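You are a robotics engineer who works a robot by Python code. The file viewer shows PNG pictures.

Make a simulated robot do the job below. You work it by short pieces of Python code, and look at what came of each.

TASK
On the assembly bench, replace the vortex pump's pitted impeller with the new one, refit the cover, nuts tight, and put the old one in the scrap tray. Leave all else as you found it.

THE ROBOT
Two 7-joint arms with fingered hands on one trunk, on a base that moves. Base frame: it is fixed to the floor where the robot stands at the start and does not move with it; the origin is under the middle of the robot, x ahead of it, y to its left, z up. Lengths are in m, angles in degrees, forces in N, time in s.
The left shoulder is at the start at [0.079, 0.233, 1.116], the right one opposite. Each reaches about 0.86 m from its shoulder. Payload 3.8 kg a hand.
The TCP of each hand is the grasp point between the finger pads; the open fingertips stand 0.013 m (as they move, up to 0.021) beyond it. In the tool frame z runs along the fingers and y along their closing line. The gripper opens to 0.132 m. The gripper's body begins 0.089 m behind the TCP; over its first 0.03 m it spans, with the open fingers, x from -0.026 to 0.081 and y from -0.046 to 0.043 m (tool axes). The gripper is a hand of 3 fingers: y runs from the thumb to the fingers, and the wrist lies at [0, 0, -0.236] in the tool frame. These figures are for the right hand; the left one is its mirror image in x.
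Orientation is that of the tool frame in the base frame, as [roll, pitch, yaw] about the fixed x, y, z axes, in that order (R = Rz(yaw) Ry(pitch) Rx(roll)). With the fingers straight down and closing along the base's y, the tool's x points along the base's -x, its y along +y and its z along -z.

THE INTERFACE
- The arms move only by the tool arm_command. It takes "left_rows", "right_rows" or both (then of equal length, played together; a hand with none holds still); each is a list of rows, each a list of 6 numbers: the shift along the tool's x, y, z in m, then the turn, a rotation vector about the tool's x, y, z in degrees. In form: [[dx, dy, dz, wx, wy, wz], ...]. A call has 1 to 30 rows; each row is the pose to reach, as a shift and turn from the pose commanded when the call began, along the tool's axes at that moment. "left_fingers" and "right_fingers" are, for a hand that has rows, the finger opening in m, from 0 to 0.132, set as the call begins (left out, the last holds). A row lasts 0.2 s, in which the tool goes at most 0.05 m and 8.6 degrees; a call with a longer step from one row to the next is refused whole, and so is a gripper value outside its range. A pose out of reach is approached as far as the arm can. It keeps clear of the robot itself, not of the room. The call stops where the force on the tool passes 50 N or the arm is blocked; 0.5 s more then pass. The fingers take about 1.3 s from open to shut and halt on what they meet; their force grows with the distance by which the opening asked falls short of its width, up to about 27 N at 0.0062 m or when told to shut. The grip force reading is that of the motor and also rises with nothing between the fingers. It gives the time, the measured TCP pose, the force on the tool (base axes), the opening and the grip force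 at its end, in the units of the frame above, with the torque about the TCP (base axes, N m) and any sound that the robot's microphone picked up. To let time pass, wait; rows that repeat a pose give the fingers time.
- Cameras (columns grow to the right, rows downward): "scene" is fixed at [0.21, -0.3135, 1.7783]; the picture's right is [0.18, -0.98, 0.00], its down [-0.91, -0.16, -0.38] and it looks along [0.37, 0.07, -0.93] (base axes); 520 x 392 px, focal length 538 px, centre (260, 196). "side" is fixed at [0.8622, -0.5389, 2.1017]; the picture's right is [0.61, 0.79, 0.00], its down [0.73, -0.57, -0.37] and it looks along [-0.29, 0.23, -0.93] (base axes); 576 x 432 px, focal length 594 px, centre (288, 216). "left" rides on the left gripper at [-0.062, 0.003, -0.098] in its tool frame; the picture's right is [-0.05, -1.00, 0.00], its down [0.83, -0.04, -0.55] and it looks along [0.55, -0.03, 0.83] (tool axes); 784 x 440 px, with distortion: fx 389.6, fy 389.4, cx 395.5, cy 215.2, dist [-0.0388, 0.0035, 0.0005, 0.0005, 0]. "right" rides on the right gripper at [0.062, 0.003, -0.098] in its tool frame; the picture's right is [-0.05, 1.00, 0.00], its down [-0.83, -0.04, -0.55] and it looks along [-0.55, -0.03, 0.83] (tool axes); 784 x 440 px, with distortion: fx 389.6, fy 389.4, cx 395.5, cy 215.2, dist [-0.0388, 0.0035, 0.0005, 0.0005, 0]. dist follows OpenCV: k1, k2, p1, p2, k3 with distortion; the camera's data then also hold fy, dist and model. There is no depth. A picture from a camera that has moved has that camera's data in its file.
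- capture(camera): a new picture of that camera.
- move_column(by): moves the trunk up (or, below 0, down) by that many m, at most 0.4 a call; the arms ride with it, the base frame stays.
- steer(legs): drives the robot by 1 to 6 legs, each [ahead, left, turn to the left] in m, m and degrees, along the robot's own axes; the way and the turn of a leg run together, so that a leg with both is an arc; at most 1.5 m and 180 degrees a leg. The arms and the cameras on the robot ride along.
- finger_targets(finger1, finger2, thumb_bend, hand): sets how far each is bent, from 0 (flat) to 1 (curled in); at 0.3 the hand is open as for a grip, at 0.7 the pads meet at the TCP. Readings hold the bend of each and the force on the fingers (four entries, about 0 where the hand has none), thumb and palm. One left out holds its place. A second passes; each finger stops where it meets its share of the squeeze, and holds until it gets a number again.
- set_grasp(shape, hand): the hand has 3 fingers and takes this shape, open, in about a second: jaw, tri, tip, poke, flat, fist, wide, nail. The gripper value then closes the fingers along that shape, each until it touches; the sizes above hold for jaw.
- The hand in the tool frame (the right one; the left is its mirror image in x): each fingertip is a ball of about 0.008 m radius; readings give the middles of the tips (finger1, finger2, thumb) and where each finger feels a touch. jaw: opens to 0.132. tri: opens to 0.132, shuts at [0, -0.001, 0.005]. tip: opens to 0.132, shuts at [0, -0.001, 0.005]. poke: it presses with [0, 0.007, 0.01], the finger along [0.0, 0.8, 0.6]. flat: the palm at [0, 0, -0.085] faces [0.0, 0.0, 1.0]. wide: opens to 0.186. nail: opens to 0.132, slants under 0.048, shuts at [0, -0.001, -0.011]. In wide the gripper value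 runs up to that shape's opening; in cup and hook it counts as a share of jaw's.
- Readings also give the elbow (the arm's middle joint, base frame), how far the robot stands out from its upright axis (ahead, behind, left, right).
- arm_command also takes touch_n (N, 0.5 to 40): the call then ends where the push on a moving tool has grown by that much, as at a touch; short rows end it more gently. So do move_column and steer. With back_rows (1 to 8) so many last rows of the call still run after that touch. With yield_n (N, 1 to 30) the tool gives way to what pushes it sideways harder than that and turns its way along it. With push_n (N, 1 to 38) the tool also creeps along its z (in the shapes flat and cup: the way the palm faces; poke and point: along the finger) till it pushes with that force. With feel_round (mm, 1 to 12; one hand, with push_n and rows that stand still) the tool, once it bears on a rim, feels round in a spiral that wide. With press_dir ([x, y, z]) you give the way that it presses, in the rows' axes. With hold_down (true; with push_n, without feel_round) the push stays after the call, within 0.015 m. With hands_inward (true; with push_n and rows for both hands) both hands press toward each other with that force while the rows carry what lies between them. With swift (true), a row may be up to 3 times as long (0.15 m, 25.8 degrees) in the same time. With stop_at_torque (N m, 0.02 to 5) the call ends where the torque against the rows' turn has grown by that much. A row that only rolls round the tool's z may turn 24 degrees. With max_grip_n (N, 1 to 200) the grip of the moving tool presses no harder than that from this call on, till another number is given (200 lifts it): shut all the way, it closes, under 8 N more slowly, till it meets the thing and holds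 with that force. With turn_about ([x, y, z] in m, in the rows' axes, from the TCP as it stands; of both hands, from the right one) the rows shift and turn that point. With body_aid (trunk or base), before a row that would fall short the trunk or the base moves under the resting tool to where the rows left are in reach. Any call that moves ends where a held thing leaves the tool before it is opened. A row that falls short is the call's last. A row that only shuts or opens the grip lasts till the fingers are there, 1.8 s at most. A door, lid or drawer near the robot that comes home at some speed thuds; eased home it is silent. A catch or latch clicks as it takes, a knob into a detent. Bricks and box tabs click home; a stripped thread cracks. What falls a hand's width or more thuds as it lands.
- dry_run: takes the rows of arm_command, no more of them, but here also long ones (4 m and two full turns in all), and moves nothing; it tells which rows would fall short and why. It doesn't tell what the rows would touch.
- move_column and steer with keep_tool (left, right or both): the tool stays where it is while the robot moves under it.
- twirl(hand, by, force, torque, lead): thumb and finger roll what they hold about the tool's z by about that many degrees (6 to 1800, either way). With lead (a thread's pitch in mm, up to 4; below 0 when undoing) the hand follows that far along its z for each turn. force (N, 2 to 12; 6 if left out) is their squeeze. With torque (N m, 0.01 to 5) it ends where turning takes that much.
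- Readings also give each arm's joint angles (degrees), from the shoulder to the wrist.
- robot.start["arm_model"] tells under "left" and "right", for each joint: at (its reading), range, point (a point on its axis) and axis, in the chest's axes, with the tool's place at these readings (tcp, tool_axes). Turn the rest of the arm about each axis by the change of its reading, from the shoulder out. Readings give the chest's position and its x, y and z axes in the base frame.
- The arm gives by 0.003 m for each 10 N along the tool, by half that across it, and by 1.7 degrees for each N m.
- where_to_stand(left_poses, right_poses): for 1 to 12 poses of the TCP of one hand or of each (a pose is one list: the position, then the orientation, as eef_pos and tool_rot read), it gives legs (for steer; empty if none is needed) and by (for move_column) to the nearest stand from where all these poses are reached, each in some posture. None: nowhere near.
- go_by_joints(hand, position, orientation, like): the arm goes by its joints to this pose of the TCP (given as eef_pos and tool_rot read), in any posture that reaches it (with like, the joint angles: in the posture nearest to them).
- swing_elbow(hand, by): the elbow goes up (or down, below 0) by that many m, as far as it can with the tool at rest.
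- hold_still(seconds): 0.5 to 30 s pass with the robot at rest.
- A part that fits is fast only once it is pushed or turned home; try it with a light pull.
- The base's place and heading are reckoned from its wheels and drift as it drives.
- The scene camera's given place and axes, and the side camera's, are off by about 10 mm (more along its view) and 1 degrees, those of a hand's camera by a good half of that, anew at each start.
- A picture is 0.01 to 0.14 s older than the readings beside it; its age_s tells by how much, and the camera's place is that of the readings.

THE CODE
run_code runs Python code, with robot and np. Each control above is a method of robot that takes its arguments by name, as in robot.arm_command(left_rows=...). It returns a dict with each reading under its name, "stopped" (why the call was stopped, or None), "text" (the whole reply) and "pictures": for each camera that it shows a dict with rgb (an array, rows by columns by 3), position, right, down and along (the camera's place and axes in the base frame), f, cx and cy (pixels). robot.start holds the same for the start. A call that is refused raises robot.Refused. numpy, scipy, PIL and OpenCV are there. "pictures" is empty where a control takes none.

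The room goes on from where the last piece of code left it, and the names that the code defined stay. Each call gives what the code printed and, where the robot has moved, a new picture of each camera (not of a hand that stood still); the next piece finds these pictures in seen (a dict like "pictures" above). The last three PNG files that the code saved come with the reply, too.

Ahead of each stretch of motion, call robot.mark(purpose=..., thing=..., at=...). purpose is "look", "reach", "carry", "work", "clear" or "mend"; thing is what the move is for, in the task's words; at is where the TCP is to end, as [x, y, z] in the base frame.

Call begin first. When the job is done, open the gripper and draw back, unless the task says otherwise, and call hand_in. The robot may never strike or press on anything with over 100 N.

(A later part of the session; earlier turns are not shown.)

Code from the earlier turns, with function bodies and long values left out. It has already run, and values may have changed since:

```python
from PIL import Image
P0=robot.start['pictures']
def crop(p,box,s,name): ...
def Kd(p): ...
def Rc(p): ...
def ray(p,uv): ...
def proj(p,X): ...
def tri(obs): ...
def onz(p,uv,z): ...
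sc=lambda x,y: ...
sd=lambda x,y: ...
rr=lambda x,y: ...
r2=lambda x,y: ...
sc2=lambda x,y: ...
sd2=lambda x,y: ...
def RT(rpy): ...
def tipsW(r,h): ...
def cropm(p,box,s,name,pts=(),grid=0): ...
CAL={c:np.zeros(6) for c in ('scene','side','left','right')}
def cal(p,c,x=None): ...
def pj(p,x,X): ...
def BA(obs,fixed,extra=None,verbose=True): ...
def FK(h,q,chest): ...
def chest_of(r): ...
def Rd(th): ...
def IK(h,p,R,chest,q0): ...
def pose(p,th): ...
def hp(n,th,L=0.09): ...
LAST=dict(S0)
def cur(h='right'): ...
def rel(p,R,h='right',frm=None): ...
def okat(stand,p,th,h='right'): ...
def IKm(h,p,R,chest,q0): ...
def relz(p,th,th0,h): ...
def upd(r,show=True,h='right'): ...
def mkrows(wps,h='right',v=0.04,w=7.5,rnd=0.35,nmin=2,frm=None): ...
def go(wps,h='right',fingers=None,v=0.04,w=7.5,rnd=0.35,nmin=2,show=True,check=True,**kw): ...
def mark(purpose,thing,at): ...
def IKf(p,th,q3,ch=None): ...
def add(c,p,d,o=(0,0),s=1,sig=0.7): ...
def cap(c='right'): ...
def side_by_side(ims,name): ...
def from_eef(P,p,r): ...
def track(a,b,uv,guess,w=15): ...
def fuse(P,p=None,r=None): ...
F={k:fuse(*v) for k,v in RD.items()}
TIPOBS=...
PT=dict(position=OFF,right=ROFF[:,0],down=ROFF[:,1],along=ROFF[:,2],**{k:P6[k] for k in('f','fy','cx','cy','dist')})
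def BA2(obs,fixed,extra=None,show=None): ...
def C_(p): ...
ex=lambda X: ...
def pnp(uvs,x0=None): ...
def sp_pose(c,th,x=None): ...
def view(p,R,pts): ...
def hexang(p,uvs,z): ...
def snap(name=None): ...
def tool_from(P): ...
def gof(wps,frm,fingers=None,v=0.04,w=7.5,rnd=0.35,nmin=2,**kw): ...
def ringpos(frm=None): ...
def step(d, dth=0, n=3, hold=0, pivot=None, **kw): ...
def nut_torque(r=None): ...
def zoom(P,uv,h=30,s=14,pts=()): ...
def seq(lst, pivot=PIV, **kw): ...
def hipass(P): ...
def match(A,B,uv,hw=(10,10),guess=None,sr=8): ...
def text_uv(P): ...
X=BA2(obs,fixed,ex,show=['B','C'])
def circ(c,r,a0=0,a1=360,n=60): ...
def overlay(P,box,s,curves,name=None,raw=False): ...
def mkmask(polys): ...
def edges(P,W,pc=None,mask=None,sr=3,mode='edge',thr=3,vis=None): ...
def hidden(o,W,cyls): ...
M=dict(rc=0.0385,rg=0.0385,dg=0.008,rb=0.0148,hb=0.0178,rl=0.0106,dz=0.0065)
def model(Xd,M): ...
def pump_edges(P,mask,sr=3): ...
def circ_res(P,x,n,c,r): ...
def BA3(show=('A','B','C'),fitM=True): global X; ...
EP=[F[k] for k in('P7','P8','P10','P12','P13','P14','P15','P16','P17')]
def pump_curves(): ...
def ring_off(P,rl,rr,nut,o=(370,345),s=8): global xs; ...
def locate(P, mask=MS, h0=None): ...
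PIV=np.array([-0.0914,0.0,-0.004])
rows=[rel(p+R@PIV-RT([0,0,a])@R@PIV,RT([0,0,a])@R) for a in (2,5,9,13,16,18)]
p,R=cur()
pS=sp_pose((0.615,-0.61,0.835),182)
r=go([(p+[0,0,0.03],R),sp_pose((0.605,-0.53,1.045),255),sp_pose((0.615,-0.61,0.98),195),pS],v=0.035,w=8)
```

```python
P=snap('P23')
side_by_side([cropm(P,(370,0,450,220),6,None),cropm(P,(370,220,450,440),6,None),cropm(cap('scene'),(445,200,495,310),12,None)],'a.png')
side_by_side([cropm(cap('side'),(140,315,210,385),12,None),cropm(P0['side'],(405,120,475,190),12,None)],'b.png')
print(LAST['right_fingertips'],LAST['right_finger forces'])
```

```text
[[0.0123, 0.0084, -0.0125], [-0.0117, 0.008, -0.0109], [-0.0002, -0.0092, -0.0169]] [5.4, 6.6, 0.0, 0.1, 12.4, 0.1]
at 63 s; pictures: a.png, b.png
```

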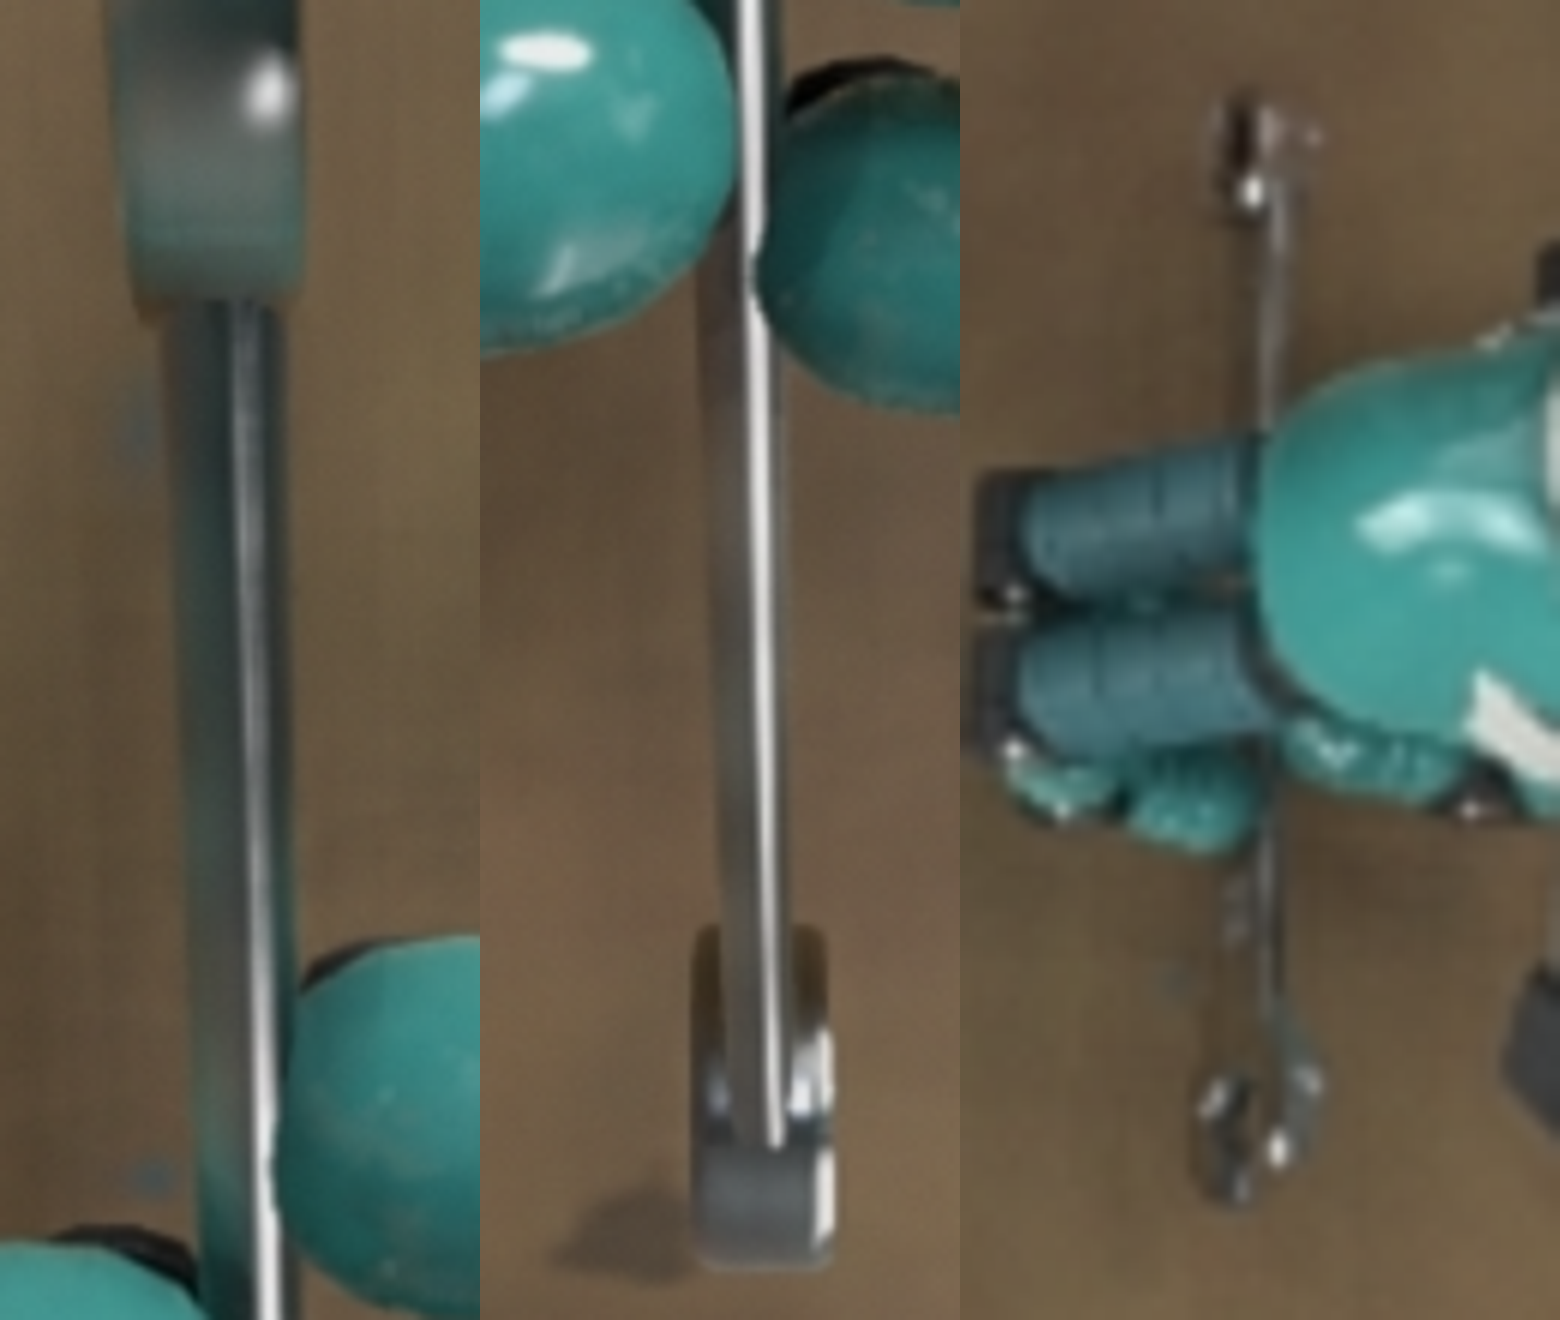

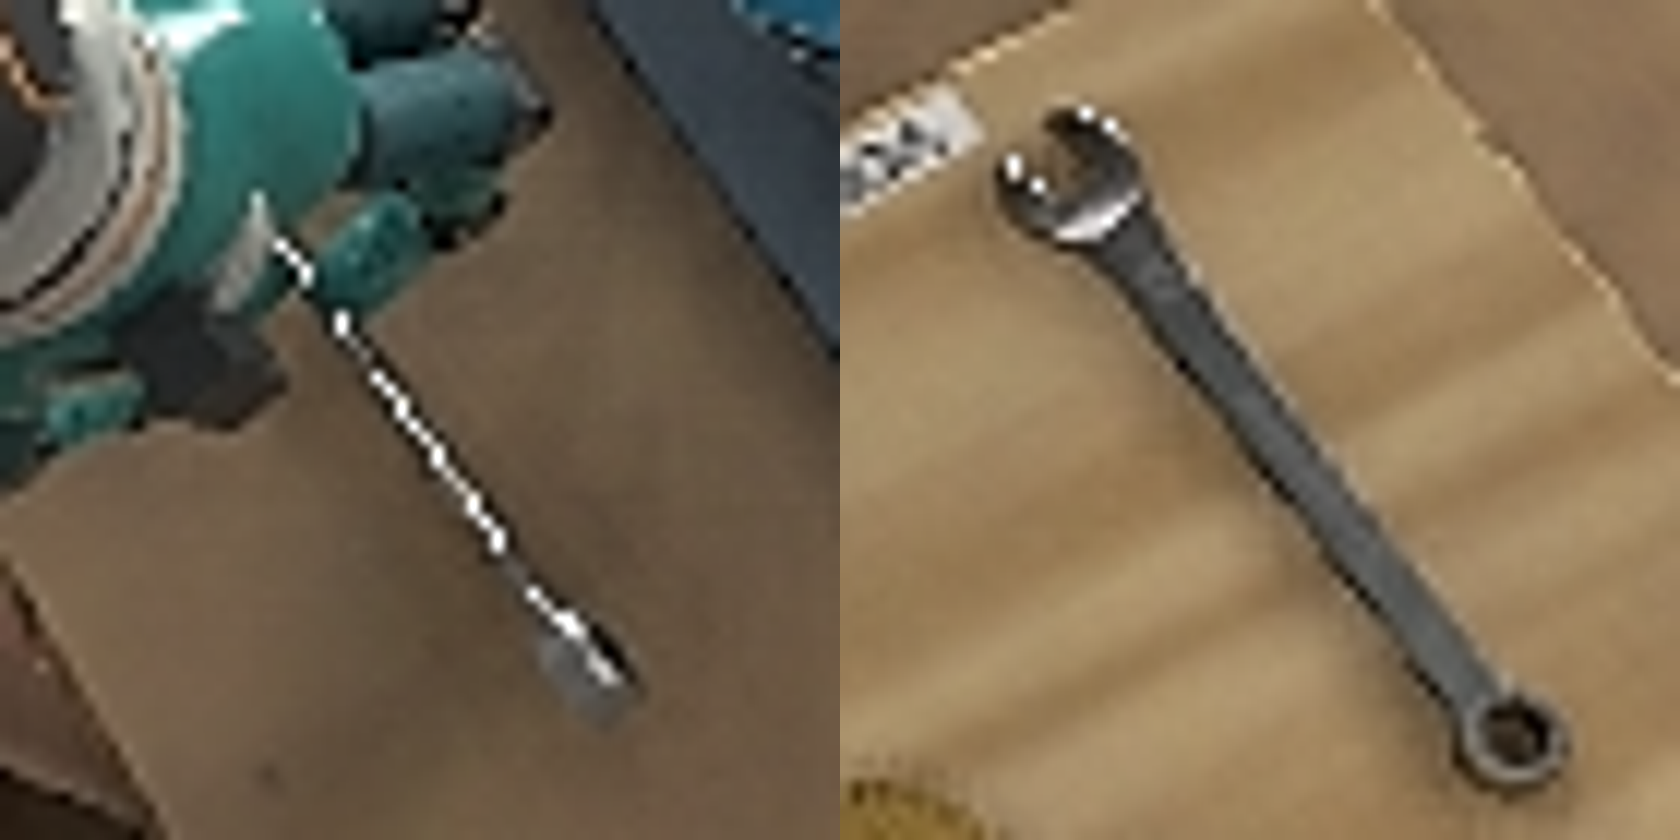

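```python
mark('mend','spanner, rolled onto its edge: lay it flat',(0.5245,-0.61,0.805))
r=step([0,0.002,-0.024],n=7,touch_n=2.5); print(r['right_bend'],r['right_fingertips'])
```

```text
t 64.5 stop stopped in row 6 (right hand): the force on the tool changed by as much as was asked; the commanded pose now lies on the row's line, as far along as the tool got | eef_pos=[0.5243, -0.6093, 0.8104] tool_rot=[173.1, 1.5, -179.0] wrist_force=[0.4, 0.2, 1.6] ft_torque=[-0.01, -0.01, 0.01] grip_width=0.0002 grasp_force=20.2
    right joints allow a turn about the tool's z of: [100.0, -240.0] / stopped in row 6 (right hand): the force on the tool changed by as much as was asked; the commanded pose now lies on the row's line, as far along as the tool got
[0.75, 0.75, 0.89] [[0.0116, 0.0061, -0.0109], [-0.0115, 0.006, -0.0115], [-0.0001, -0.0093, -0.0126]]
at 65 s; pictures: scene, right, side
```

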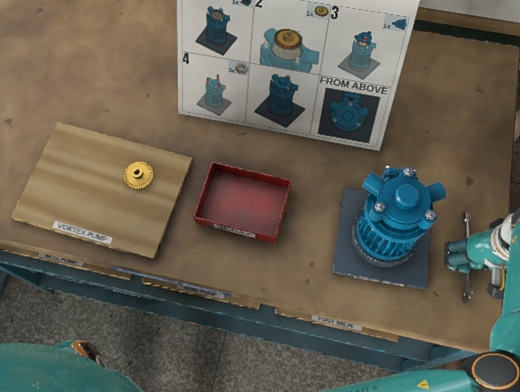

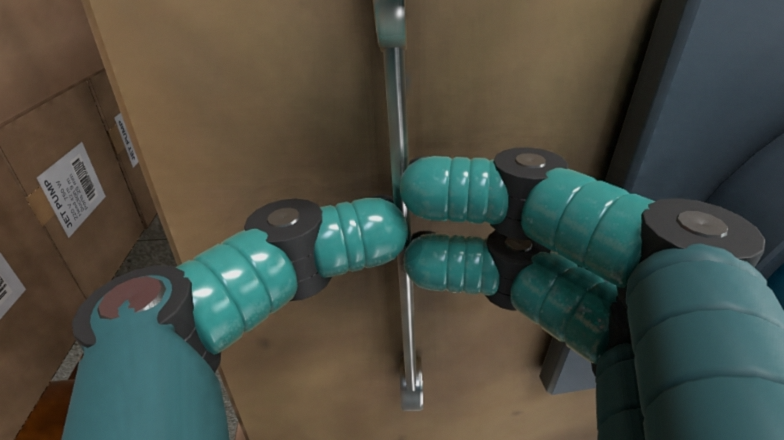

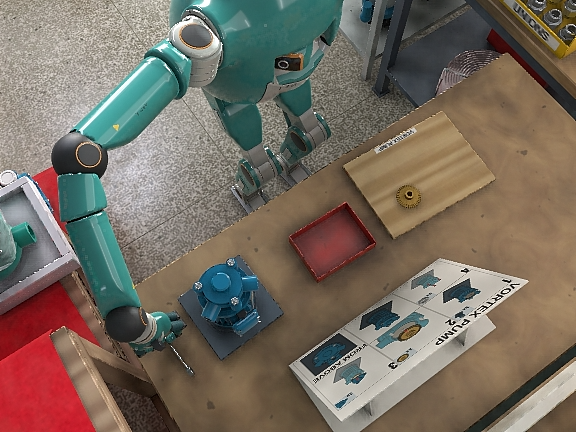

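```python
r=upd(robot.finger_targets(thumb_bend=0.45,hand='right')); print(r['right_bend'],r['right_fingertips'])
Image.fromarray(cap()['rgb']).save('a.png')
```

```text
t 65.8 stop None | eef_pos=[0.5252, -0.6082, 0.8121] tool_rot=[173.4, 1.6, -179.0] wrist_force=[0.4, 0.1, 2.2] ft_torque=[-0.09, 0.0, -0.01] grip_width=0.0428 grasp_force=1.2
[0.75, 0.76, 0.41] [[0.0116, 0.0061, -0.0109], [-0.0121, 0.0067, -0.0117], [0.0004, -0.051, -0.0035]]
at 66 s; pictures: scene, right, side, a.png
```

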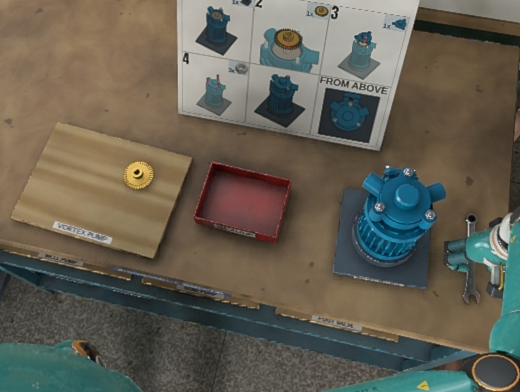

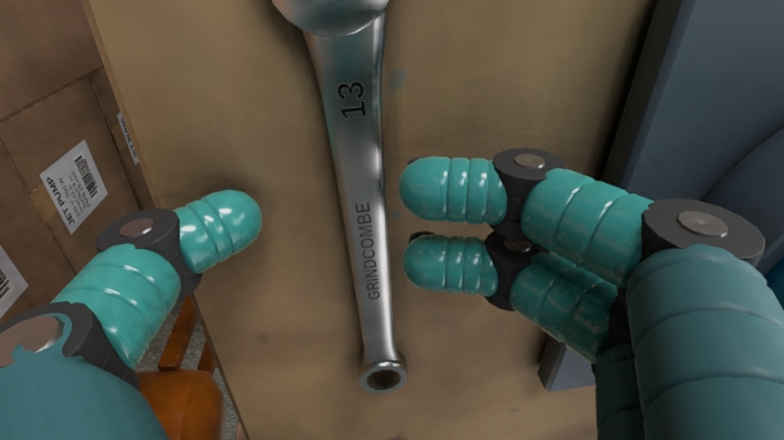

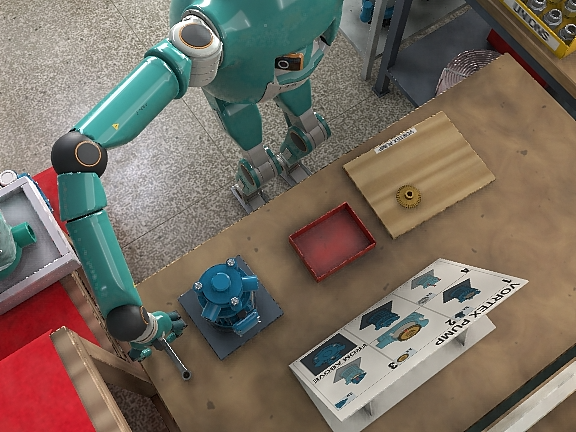

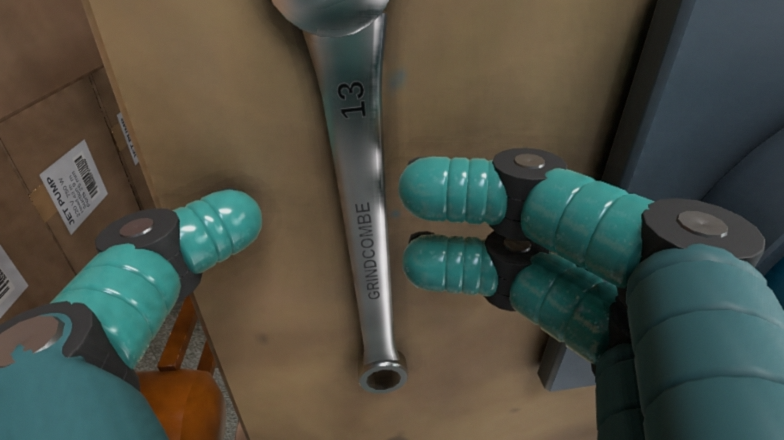

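```python
F['P24']=snap()
nC=X['C']
mark('reach','near-right nut',[*nC[:2],0.998])
p,R=cur()
r=go([(p+[0,0,0.04],R),((0.525,-0.585,1.04),215),((*nC[:2],1.045),240),((*nC[:2],1.02),240)],fingers=0.026,v=0.035,max_grip_n=200)
print(r['right_fingertips'],r['right_joint angles'])
```

```text
t 68.6 stop None | eef_pos=[0.5314, -0.4978, 1.0207] tool_rot=[-179.9, 0.2, -120.4] wrist_force=[-0.2, -1.0, 0.4] ft_torque=[0.0, -0.01, 0.02] grip_width=0.0253 grasp_force=0.1
    right joints allow a turn about the tool's z of: [130.0, -210.0]
[[0.0121, 0.0215, -0.0108], [-0.0118, 0.0201, -0.011], [-0.0001, -0.0221, -0.012]] [127.7, 106.2, -94.5, 92.2, -73.6, 97.3, 42.9]
at 69 s; pictures: scene, right, side
```

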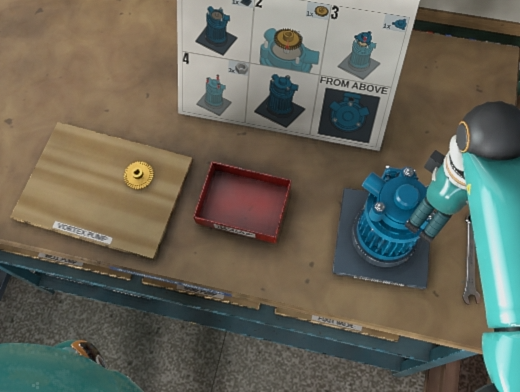

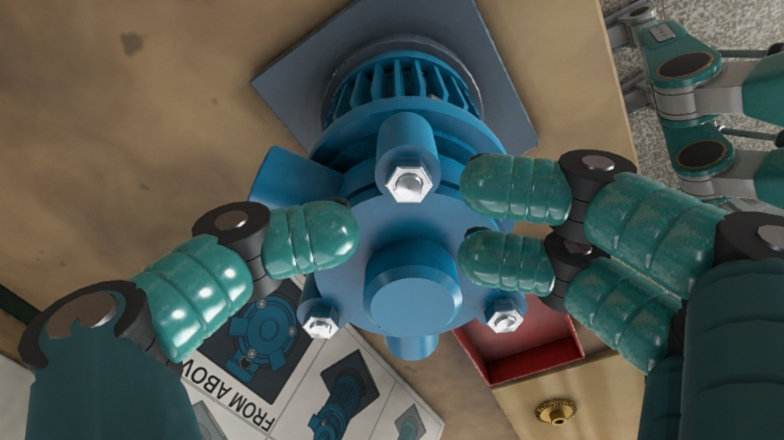

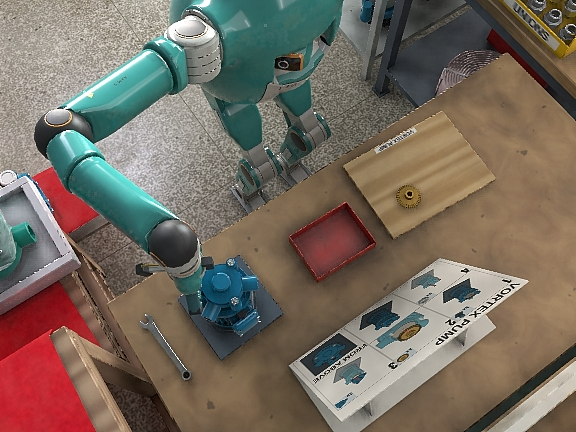

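```python
P=snap('P25'); uv=proj(C_(P),[X[k] for k in 'ABC'])
side_by_side([zoom(P,q,h=34,s=9,pts=uv) for q in uv],'a.png')
tw=np.array(LAST['right_fingertips'])
cropm(P,(270,130,560,310),5,'b.png',pj(PT,CAL['right'],tw))
```

```text
origin 287 293 scale 9
origin 470 287 scale 9
origin 374 151 scale 9
at 69 s; pictures: a.png, b.png
```

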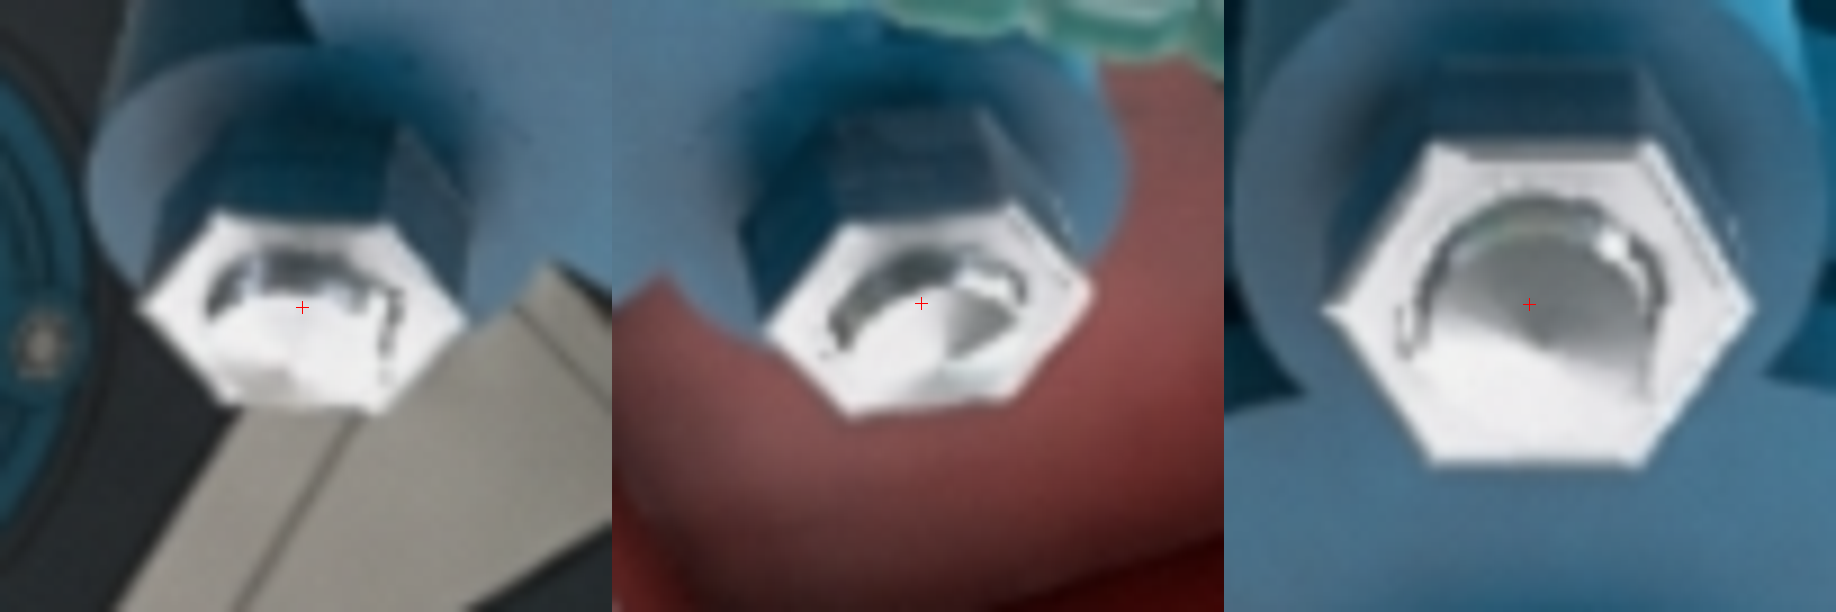

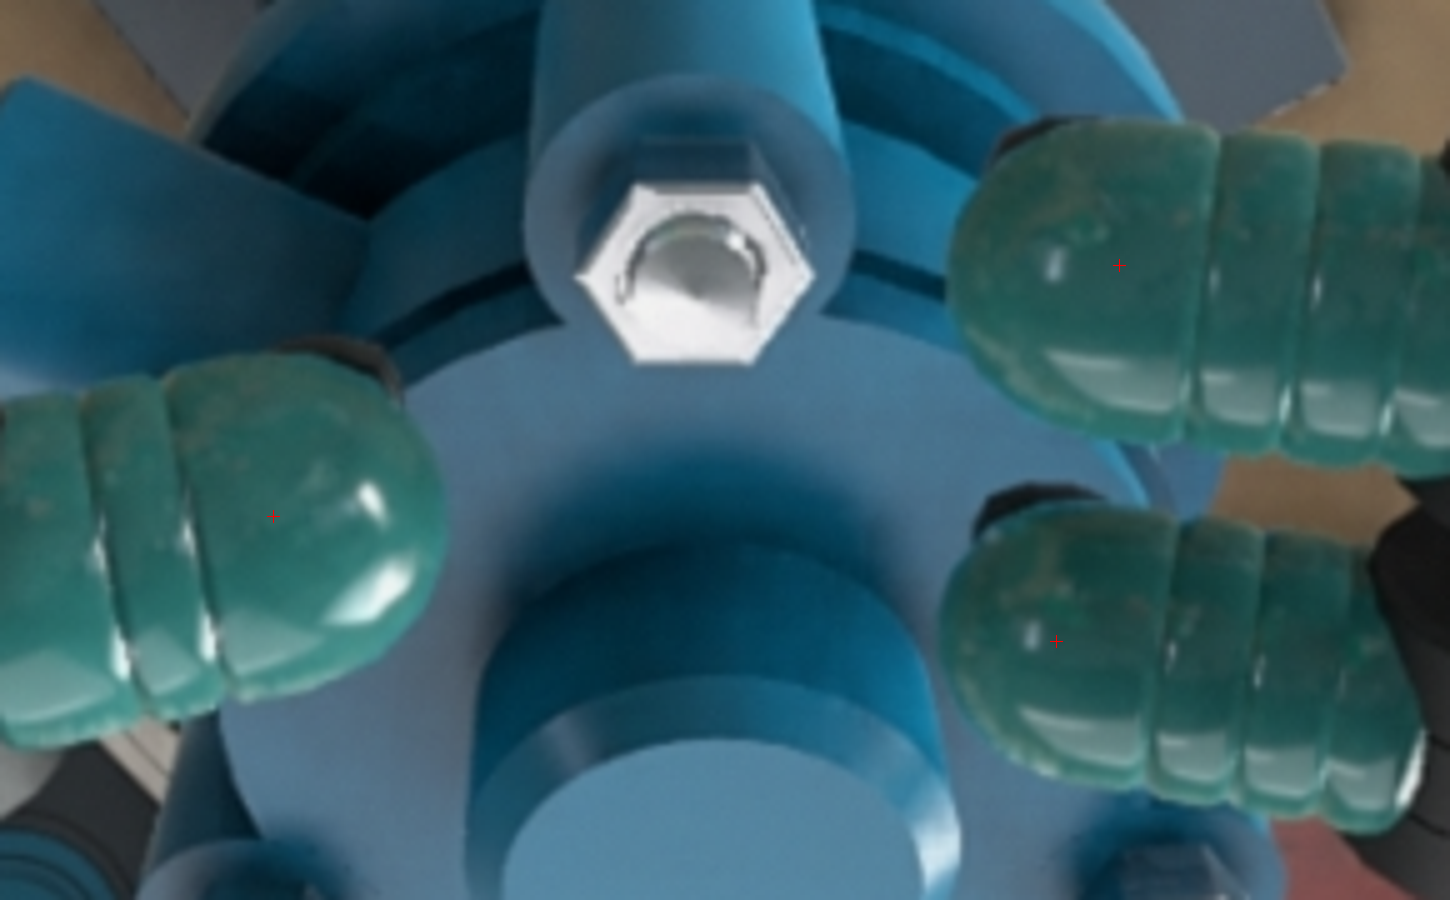

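```python
P=F['P25']
V={'A':([(215,210),(390,222),(467,320),(380,415),(222,405),(138,310)],(287,293)),'B':([(236,225),(403,200),(483,292),(398,400),(235,420),(150,330)],(470,287)),'C':([(208,140),(430,140),(532,307),(420,467),(206,466),(98,312)],(374,151))}
def hexc(v):
    v=np.array(v,float); A=np.zeros((2,2));b=np.zeros(2)
    for i in range(3):
        d=v[i+3]-v[i];d/=np.linalg.norm(d);Mx=np.eye(2)-np.outer(d,d);A+=Mx;b+=Mx@v[i]
    return np.linalg.solve(A,b)
for k,(v,o) in V.items(): add('right',P,{k:hexc(v)},o,9,0.3)
for t,q in zip(LAST['right_fingertips'],[(1112,279),(1079,642),(280,520)]): TIPOBS.append((t,(270+q[0]/5,130+q[1]/5)))
MO=mkmask([[(15,440),(15,330),(130,270),(190,205),(350,190),(365,230),(345,270),(260,295),(190,365),(205,440)],[(452,145),(784,140),(784,440),(640,440),(640,375),(550,315),(452,295)]])
EP.append(P); pump_edges(P,MO,3); BA3(); print(P['h'][:3]*1000)
for k,(v,o) in V.items(): print(k,hexang(C_(P),np.array(o)+np.array(v)/9,X[k][2]))
frm=tool_from(P); print(frm[0],frm[1].T@(X['C']-frm[0]))
ZC=np.mean([X[k][2] for k in 'ABC'])-M['dz']; print(ZC)
r=gof([((*X['C'][:2],ZC+0.008),240),((*X['C'][:2],ZC-0.0035),240)],frm,v=0.005,touch_n=1.5)
print(r['right_fingertips'],r['right_finger forces'])
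```

```text
right [-4.8246  0.1075  1.5356] [-0.0977  0.4782  0.0978] {'rc': 38.26, 'rg': 39.5, 'dg': 6.83, 'rb': 15.16, 'hb': 18.12, 'rl': 11.04, 'dz': 6.38}
{'A': array([ 0.5979, -0.4597,  1.0068]), 'B': array([ 0.5321, -0.4207,  1.0066]), 'C': array([ 0.5312, -0.4973,  1.0066])}
[-0.1138 -0.0293  0.7071]
A (array([ 0.5979, -0.4597,  1.0068]), np.float64(21.749044251136453), np.float64(0.0077341902467247085))
B (array([ 0.5321, -0.4205,  1.0066]), np.float64(36.00804818254304), np.float64(0.007731011369258657))
C (array([ 0.5312, -0.4971,  1.0066]), np.float64(27.14218034801375), np.float64(0.007654182466418817))
[ 0.5315 -0.4984  1.0199] [-0.0008  0.0008  0.0133]
1.0002742748026137
t 70.2 stop None | eef_pos=[0.5304, -0.4969, 0.9967] tool_rot=[-180.0, 0.0, -119.8] wrist_force=[-0.5, -0.2, 0.0] ft_torque=[0.03, 0.02, 0.01] grip_width=0.0253 grasp_force=0.1
    right joints allow a turn about the tool's z of: [130.0, -210.0]
[[0.0121, 0.0215, -0.0108], [-0.0118, 0.0201, -0.011], [-0.0001, -0.0221, -0.012]] [0.0, 0.0, 0.0, 0.0, 0.1, 0.0]
at 70 s; pictures: scene, right, side
```

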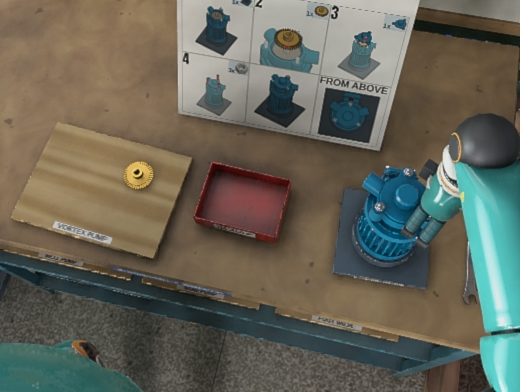

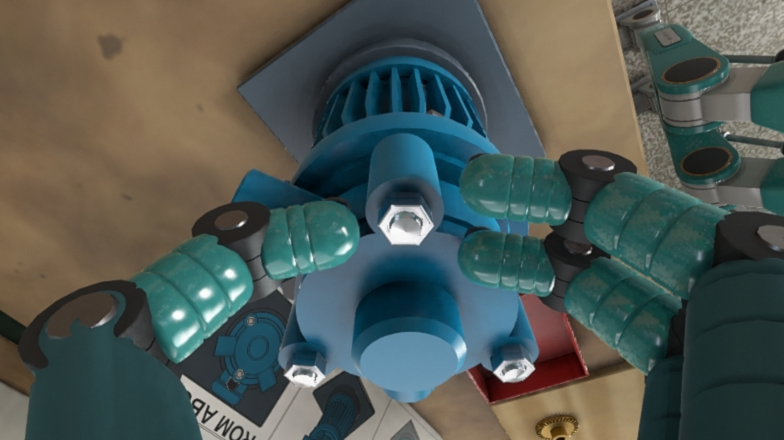

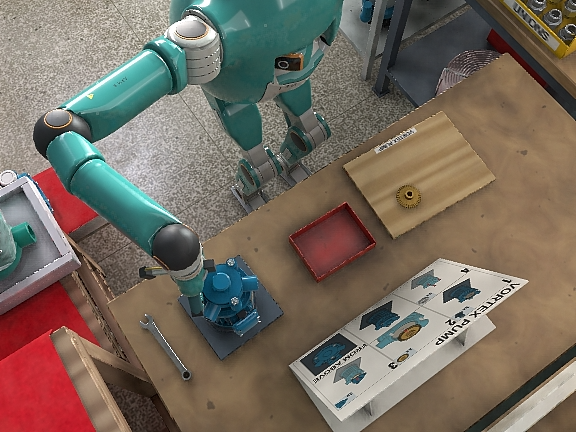

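```python
F['P26']=snap()
mark('work','near-right nut, undo',[*X['C'][:2],1.006])
r=upd(robot.twirl(hand='right',by=-360,lead=-1.25)); print(r['right_fingertips'],r['right_finger forces'])
P=snap('P27')
side_by_side([cropm(p,(330,150,490,290),5,None) for p in (F['P26'],P)],'a.png')
```

```text
t 87.2 stop the grip shut on nothing | eef_pos=[0.5312, -0.4972, 1.0104] tool_rot=[-178.0, -0.1, -46.0] wrist_force=[-0.1, 0.2, -0.2] ft_torque=[0.01, 0.0, 0.0] grip_width=0.0 grasp_force=9.0
    fingers rolled: -63.0 / strokes: 2 / stopped: the grip shut on nothing
[[0.0122, 0.0018, -0.0119], [-0.0123, 0.0022, -0.0121], [-0.0002, -0.0048, -0.014]] [0.0, 0.0, 0.0, 0.0, 0.1, 0.1]
at 87 s; pictures: scene, right, side, a.png
```

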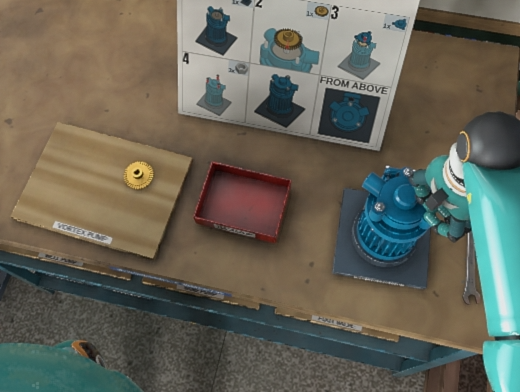

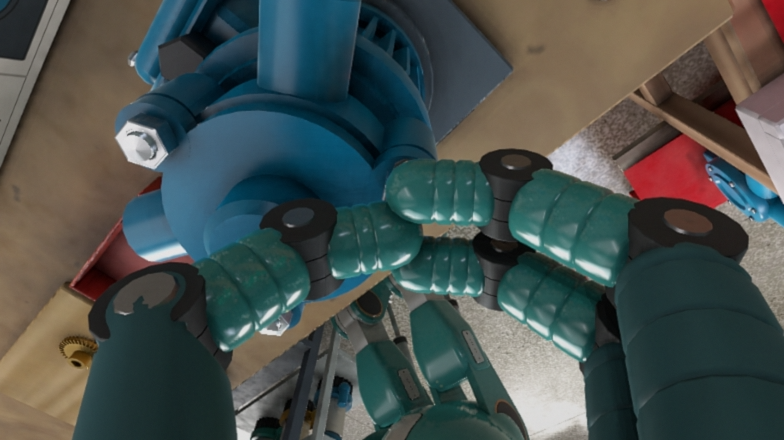

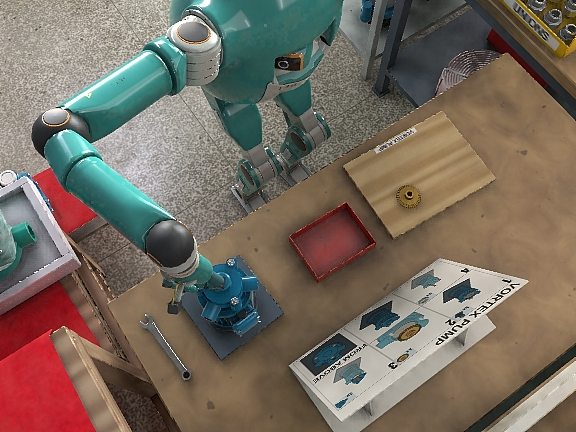

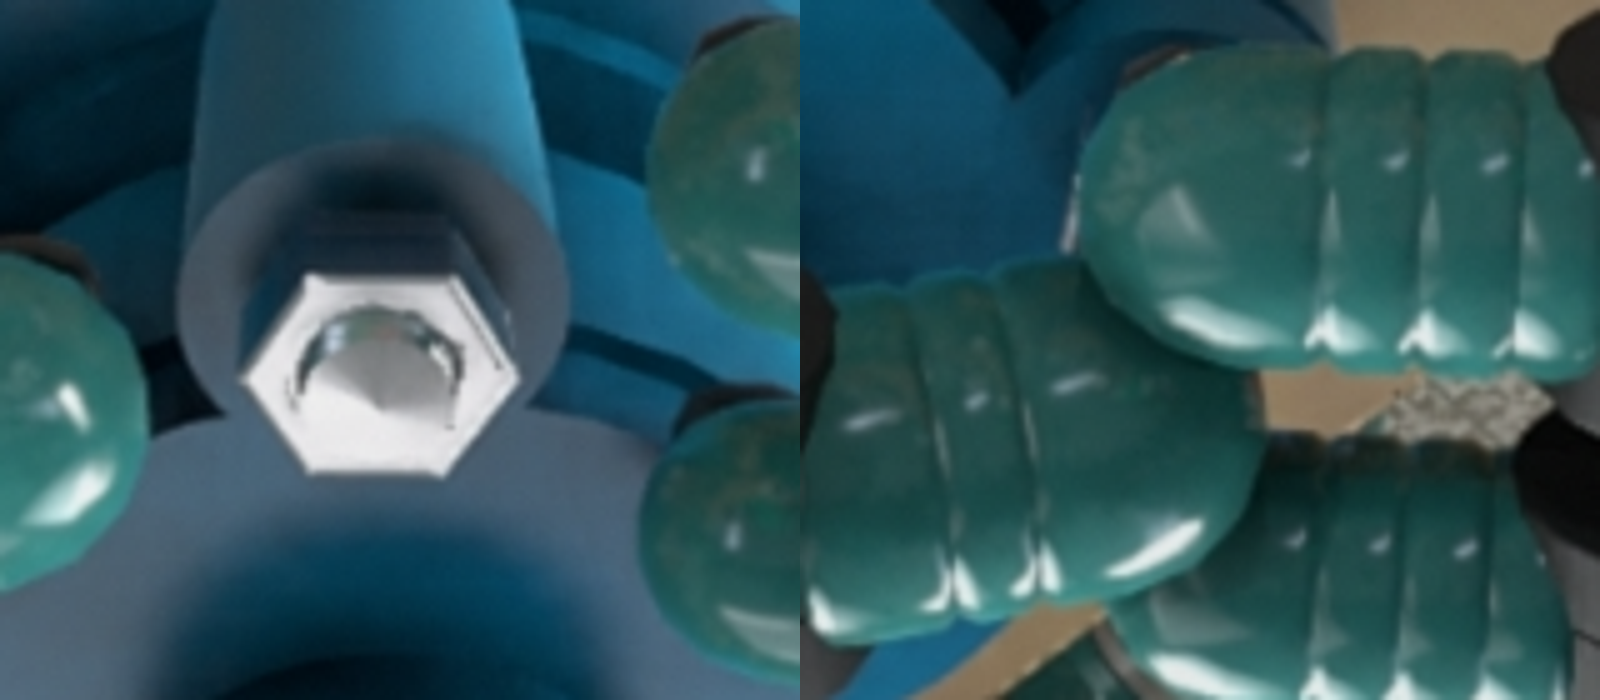

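```python
mark('mend','near-right nut, new grip with the tip pinch',[*X['C'][:2],1.035])
p,R=cur()
r=go([(p+[0,0,0.015],R),((*X['C'][:2],1.046),285)],v=0.02,w=8.3)
r=upd(robot.set_grasp(shape='tip',hand='right')); print(r['right_fingertips'])
r=go([((*X['C'][:2],1.045),255),((*X['C'][:2],1.04),240)],fingers=0.02,w=7); print(r['right_fingertips'],r['right_bend'])
```

```text
t 88.9 stop None | eef_pos=[0.5299, -0.4958, 1.0449] tool_rot=[-179.9, -0.3, -75.5] wrist_force=[-0.2, -0.8, 0.3] ft_torque=[-0.02, -0.01, -0.03] grip_width=0.0 grasp_force=27.3
    right joints allow a turn about the tool's z of: [170.0, -170.0]
t 90.0 stop None | eef_pos=[0.5301, -0.4958, 1.045] tool_rot=[179.9, -0.3, -75.3] wrist_force=[-0.4, 0.8, -0.6] ft_torque=[-0.02, 0.01, -0.03] grip_width=0.1242 grasp_force=0.0
[[0.0118, 0.0675, 0.0066], [-0.0121, 0.0668, 0.0069], [0.0007, -0.0724, 0.0044]]
t 92.3 stop None | eef_pos=[0.5316, -0.4979, 1.0395] tool_rot=[179.7, 0.1, -119.8] wrist_force=[0.2, 0.7, 0.0] ft_torque=[0.0, 0.0, 0.01] grip_width=0.0215 grasp_force=0.0
    right joints allow a turn about the tool's z of: [130.0, -210.0]
[[0.0124, 0.016, 0.0046], [-0.0122, 0.0162, 0.0046], [-0.0001, -0.0211, 0.0038]] [0.65, 0.65, 0.62]
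at 92 s; pictures: scene, right, side
```

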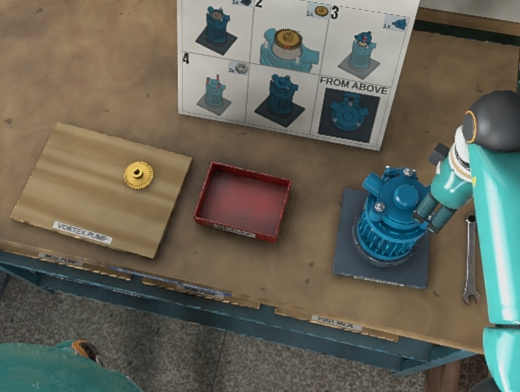

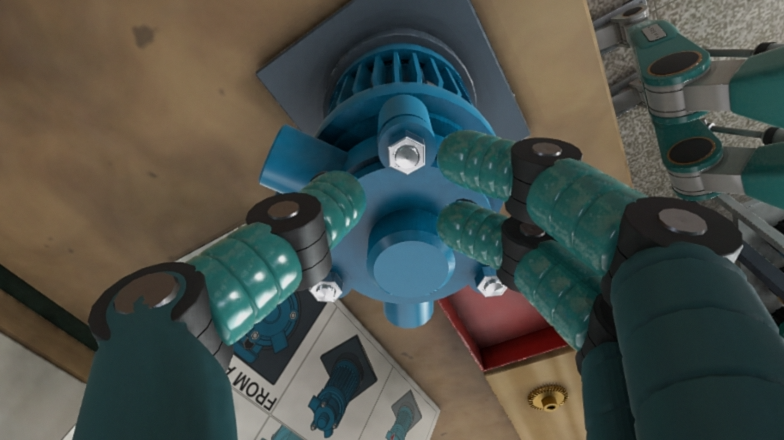

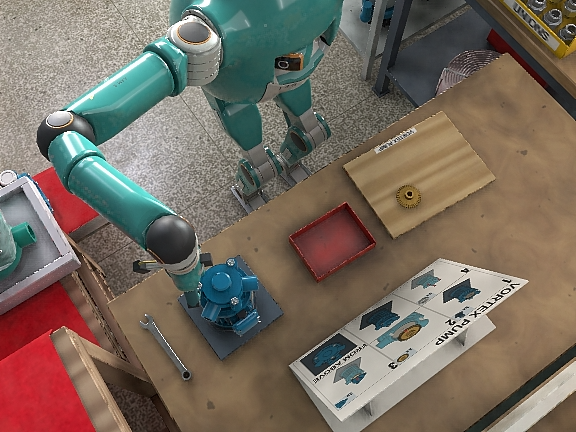

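```python
P=snap('P28'); pt=cal(PT,'right')
def onx(uv,x):
    o,v=ray(pt,uv); return o+v*(x-o[0])/v[0]
for nm,th,f1,t2,f2 in [('tip',(283,209),(546,149),(143,290),(682,222)),('nail',(232,219),(597,162),(82,312),(770,236)),('jaw open',(118,222),(716,154),(82,312),(775,237))]:
    print(nm,'thumb DIP',onx(th,0.0095)*1000,'PIP',onx(t2,0.011)*1000,'finger DIP',onx(f1,0.0215)*1000,'PIP',onx(f2,0.023)*1000)
uv=proj(C_(P),[X[k] for k in 'ABC'])
side_by_side([zoom(P,uv[2],h=34,s=9,pts=uv),cropm(P,(230,110,620,310),3,None,pj(PT,CAL['right'],np.array(LAST['right_fingertips'])))],'a.png')
```

```text
tip thumb DIP [  9.5    -30.9385 -13.9553] PIP [ 11.     -50.665  -42.6079] finger DIP [ 21.5     32.3739 -12.098 ] PIP [ 23.      43.4788 -44.6845]
nail thumb DIP [  9.5    -42.6371 -17.4253] PIP [ 11.     -59.3665 -47.7706] finger DIP [ 21.5     40.9163 -19.6981] PIP [ 23.      54.4395 -49.2628]
jaw open thumb DIP [  9.5    -72.1836 -16.4368] PIP [ 11.     -59.3665 -47.7706] finger DIP [ 21.5     68.2198 -18.1667] PIP [ 23.      54.9929 -49.5578]
origin 374 123 scale 9
at 92 s; pictures: a.png
```

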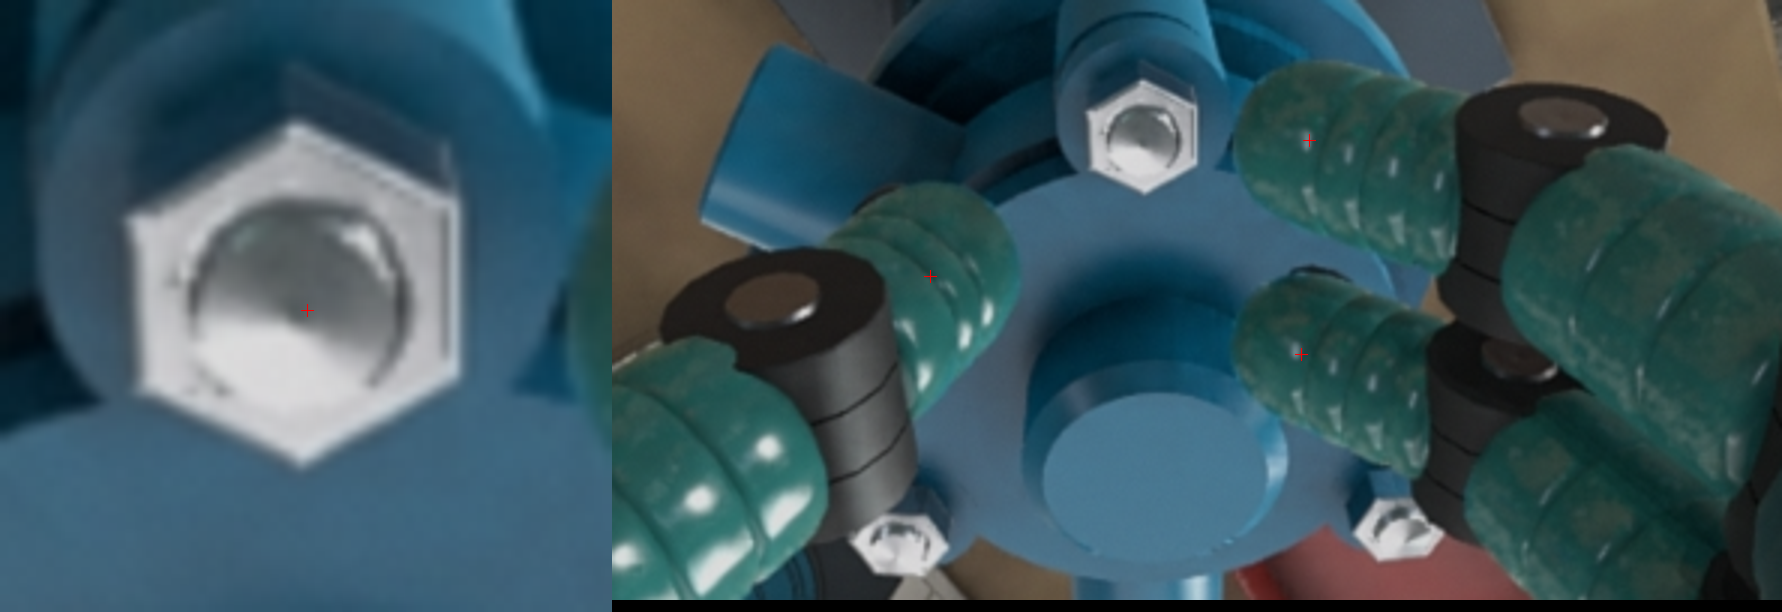

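```python
def boss_dist(Q):
    r=np.linalg.norm(Q[:,:2]-[-44.2,0],axis=1); z=Q[:,2]
    prof=np.array([(18,0),(18,15.3),(15.15,18.1),(0,18.1)]); d=np.full(len(Q),1e9); q=np.c_[r,z]
    for a,b in zip(prof[:-1],prof[1:]):
        t=np.clip((q-a)@(b-a)/((b-a)@(b-a)),0,1); d=np.minimum(d,np.linalg.norm(q-a-t[:,None]*(b-a),axis=1))
    return np.where((r<18)&(z<16),-d,d)
def clear(phi,yt,yf,h,shape='tip'):
    # phi: tool heading minus the radial direction; h: tip centres over the cover
    t=np.linspace(0,1,12)[:,None]
    dt,df=((-11,17),(17,16)) if shape=='tip' else ((-20,6),(20,8))
    segs=[np.array([0,yt,h])+t*[0,*dt]]+[np.array([x,yf,h])+t*[0,*df] for x in(12,-12)]
    c,s=np.cos(np.radians(phi)),np.sin(np.radians(phi)); out=[]
    for S in segs:
        Q=np.c_[S[:,0]*c+S[:,1]*s,S[:,0]*s-S[:,1]*c,S[:,2]]; out.append((boss_dist(Q)-8-1.5*t[:,0]).min())
    return min(out)
for shape in('tip','nail'):
  for h in (8.5,10,12,14,16):
    o=[]
    for yt,yf in((-15,10),(-18.5,13.5)):
        ph=np.arange(0,181,2); a=next((p for p in ph if clear(p,yt,yf,h,shape)<1),180); b=next((p for p in ph if clear(-p,yt,yf,h,shape)<1),180); o.append((-int(b),int(a)))
    print(shape,h,o)
```

```text
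tip 8.5 [(-28, 62), (-28, 58)]
tip 10 [(-28, 64), (-28, 58)]
tip 12 [(-30, 70), (-28, 60)]
tip 14 [(-34, 76), (-30, 64)]
tip 16 [(-40, 180), (-32, 68)]
nail 8.5 [(-26, 50), (-28, 52)]
nail 10 [(-26, 50), (-28, 52)]
nail 12 [(-28, 52), (-28, 52)]
nail 14 [(-28, 52), (-28, 52)]
nail 16 [(-30, 54), (-30, 54)]
at 92 s; pictures: none, as the robot has not moved
```

```python
MT=mkmask([[(70,440),(85,290),(190,245),(245,195),(310,165),(360,165),(375,200),(335,285),(300,300),(240,350),(240,440)],[(432,125),(784,125),(784,440),(575,440),(575,355),(500,290),(432,255)]])
P=F['P28']; locate(P,MT); frm=tool_from(P)
mark('reach','near-right nut',[*X['C'][:2],1.0135])
r=gof([((*X['C'][:2],1.026),214)],frm,w=8.3,fingers=0.021)
r=go([((*X['C'][:2],1.011),214)],v=0.003,touch_n=1.5); print(r['right_fingertips'],r['right_finger forces'])
```

```text
h [-0.   0.1 -1. ] {'rim': (29, 0.04), 'groove': (4, 1.67), 'boss': (39, 0.25), 'lugA': (2, 0.07), 'lugB': (3, 0.47), 'lugC': (18, 0.19)}
t 93.7 stop None | eef_pos=[0.5312, -0.4949, 1.0261] tool_rot=[-179.5, 0.2, -145.9] wrist_force=[1.0, -0.2, -0.6] ft_torque=[0.0, -0.02, 0.01] grip_width=0.02 grasp_force=0.1
    right joints allow a turn about the tool's z of: [100.0, -240.0]
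t 95.6 stop stopped in row 7 (right hand): the force on the tool changed by as much as was asked; the commanded pose now lies on the row's line, as far along as the tool got | eef_pos=[0.5313, -0.4985, 1.0132] tool_rot=[179.8, -0.1, -146.0] wrist_force=[-0.9, -0.4, 1.4] ft_torque=[-0.01, 0.01, 0.03] grip_width=0.0206 grasp_force=0.1
    right joints allow a turn about the tool's z of: [100.0, -240.0] / stopped in row 7 (right hand): the force on the tool changed by as much as was asked; the commanded pose now lies on the row's line, as far along as the tool got
[[0.0112, 0.0176, 0.0047], [-0.0114, 0.0178, 0.0045], [0.0001, -0.019, 0.0036]] [0.0, 0.5, 0.0, 0.0, 0.1, 0.1]
at 96 s; pictures: scene, right, side
```

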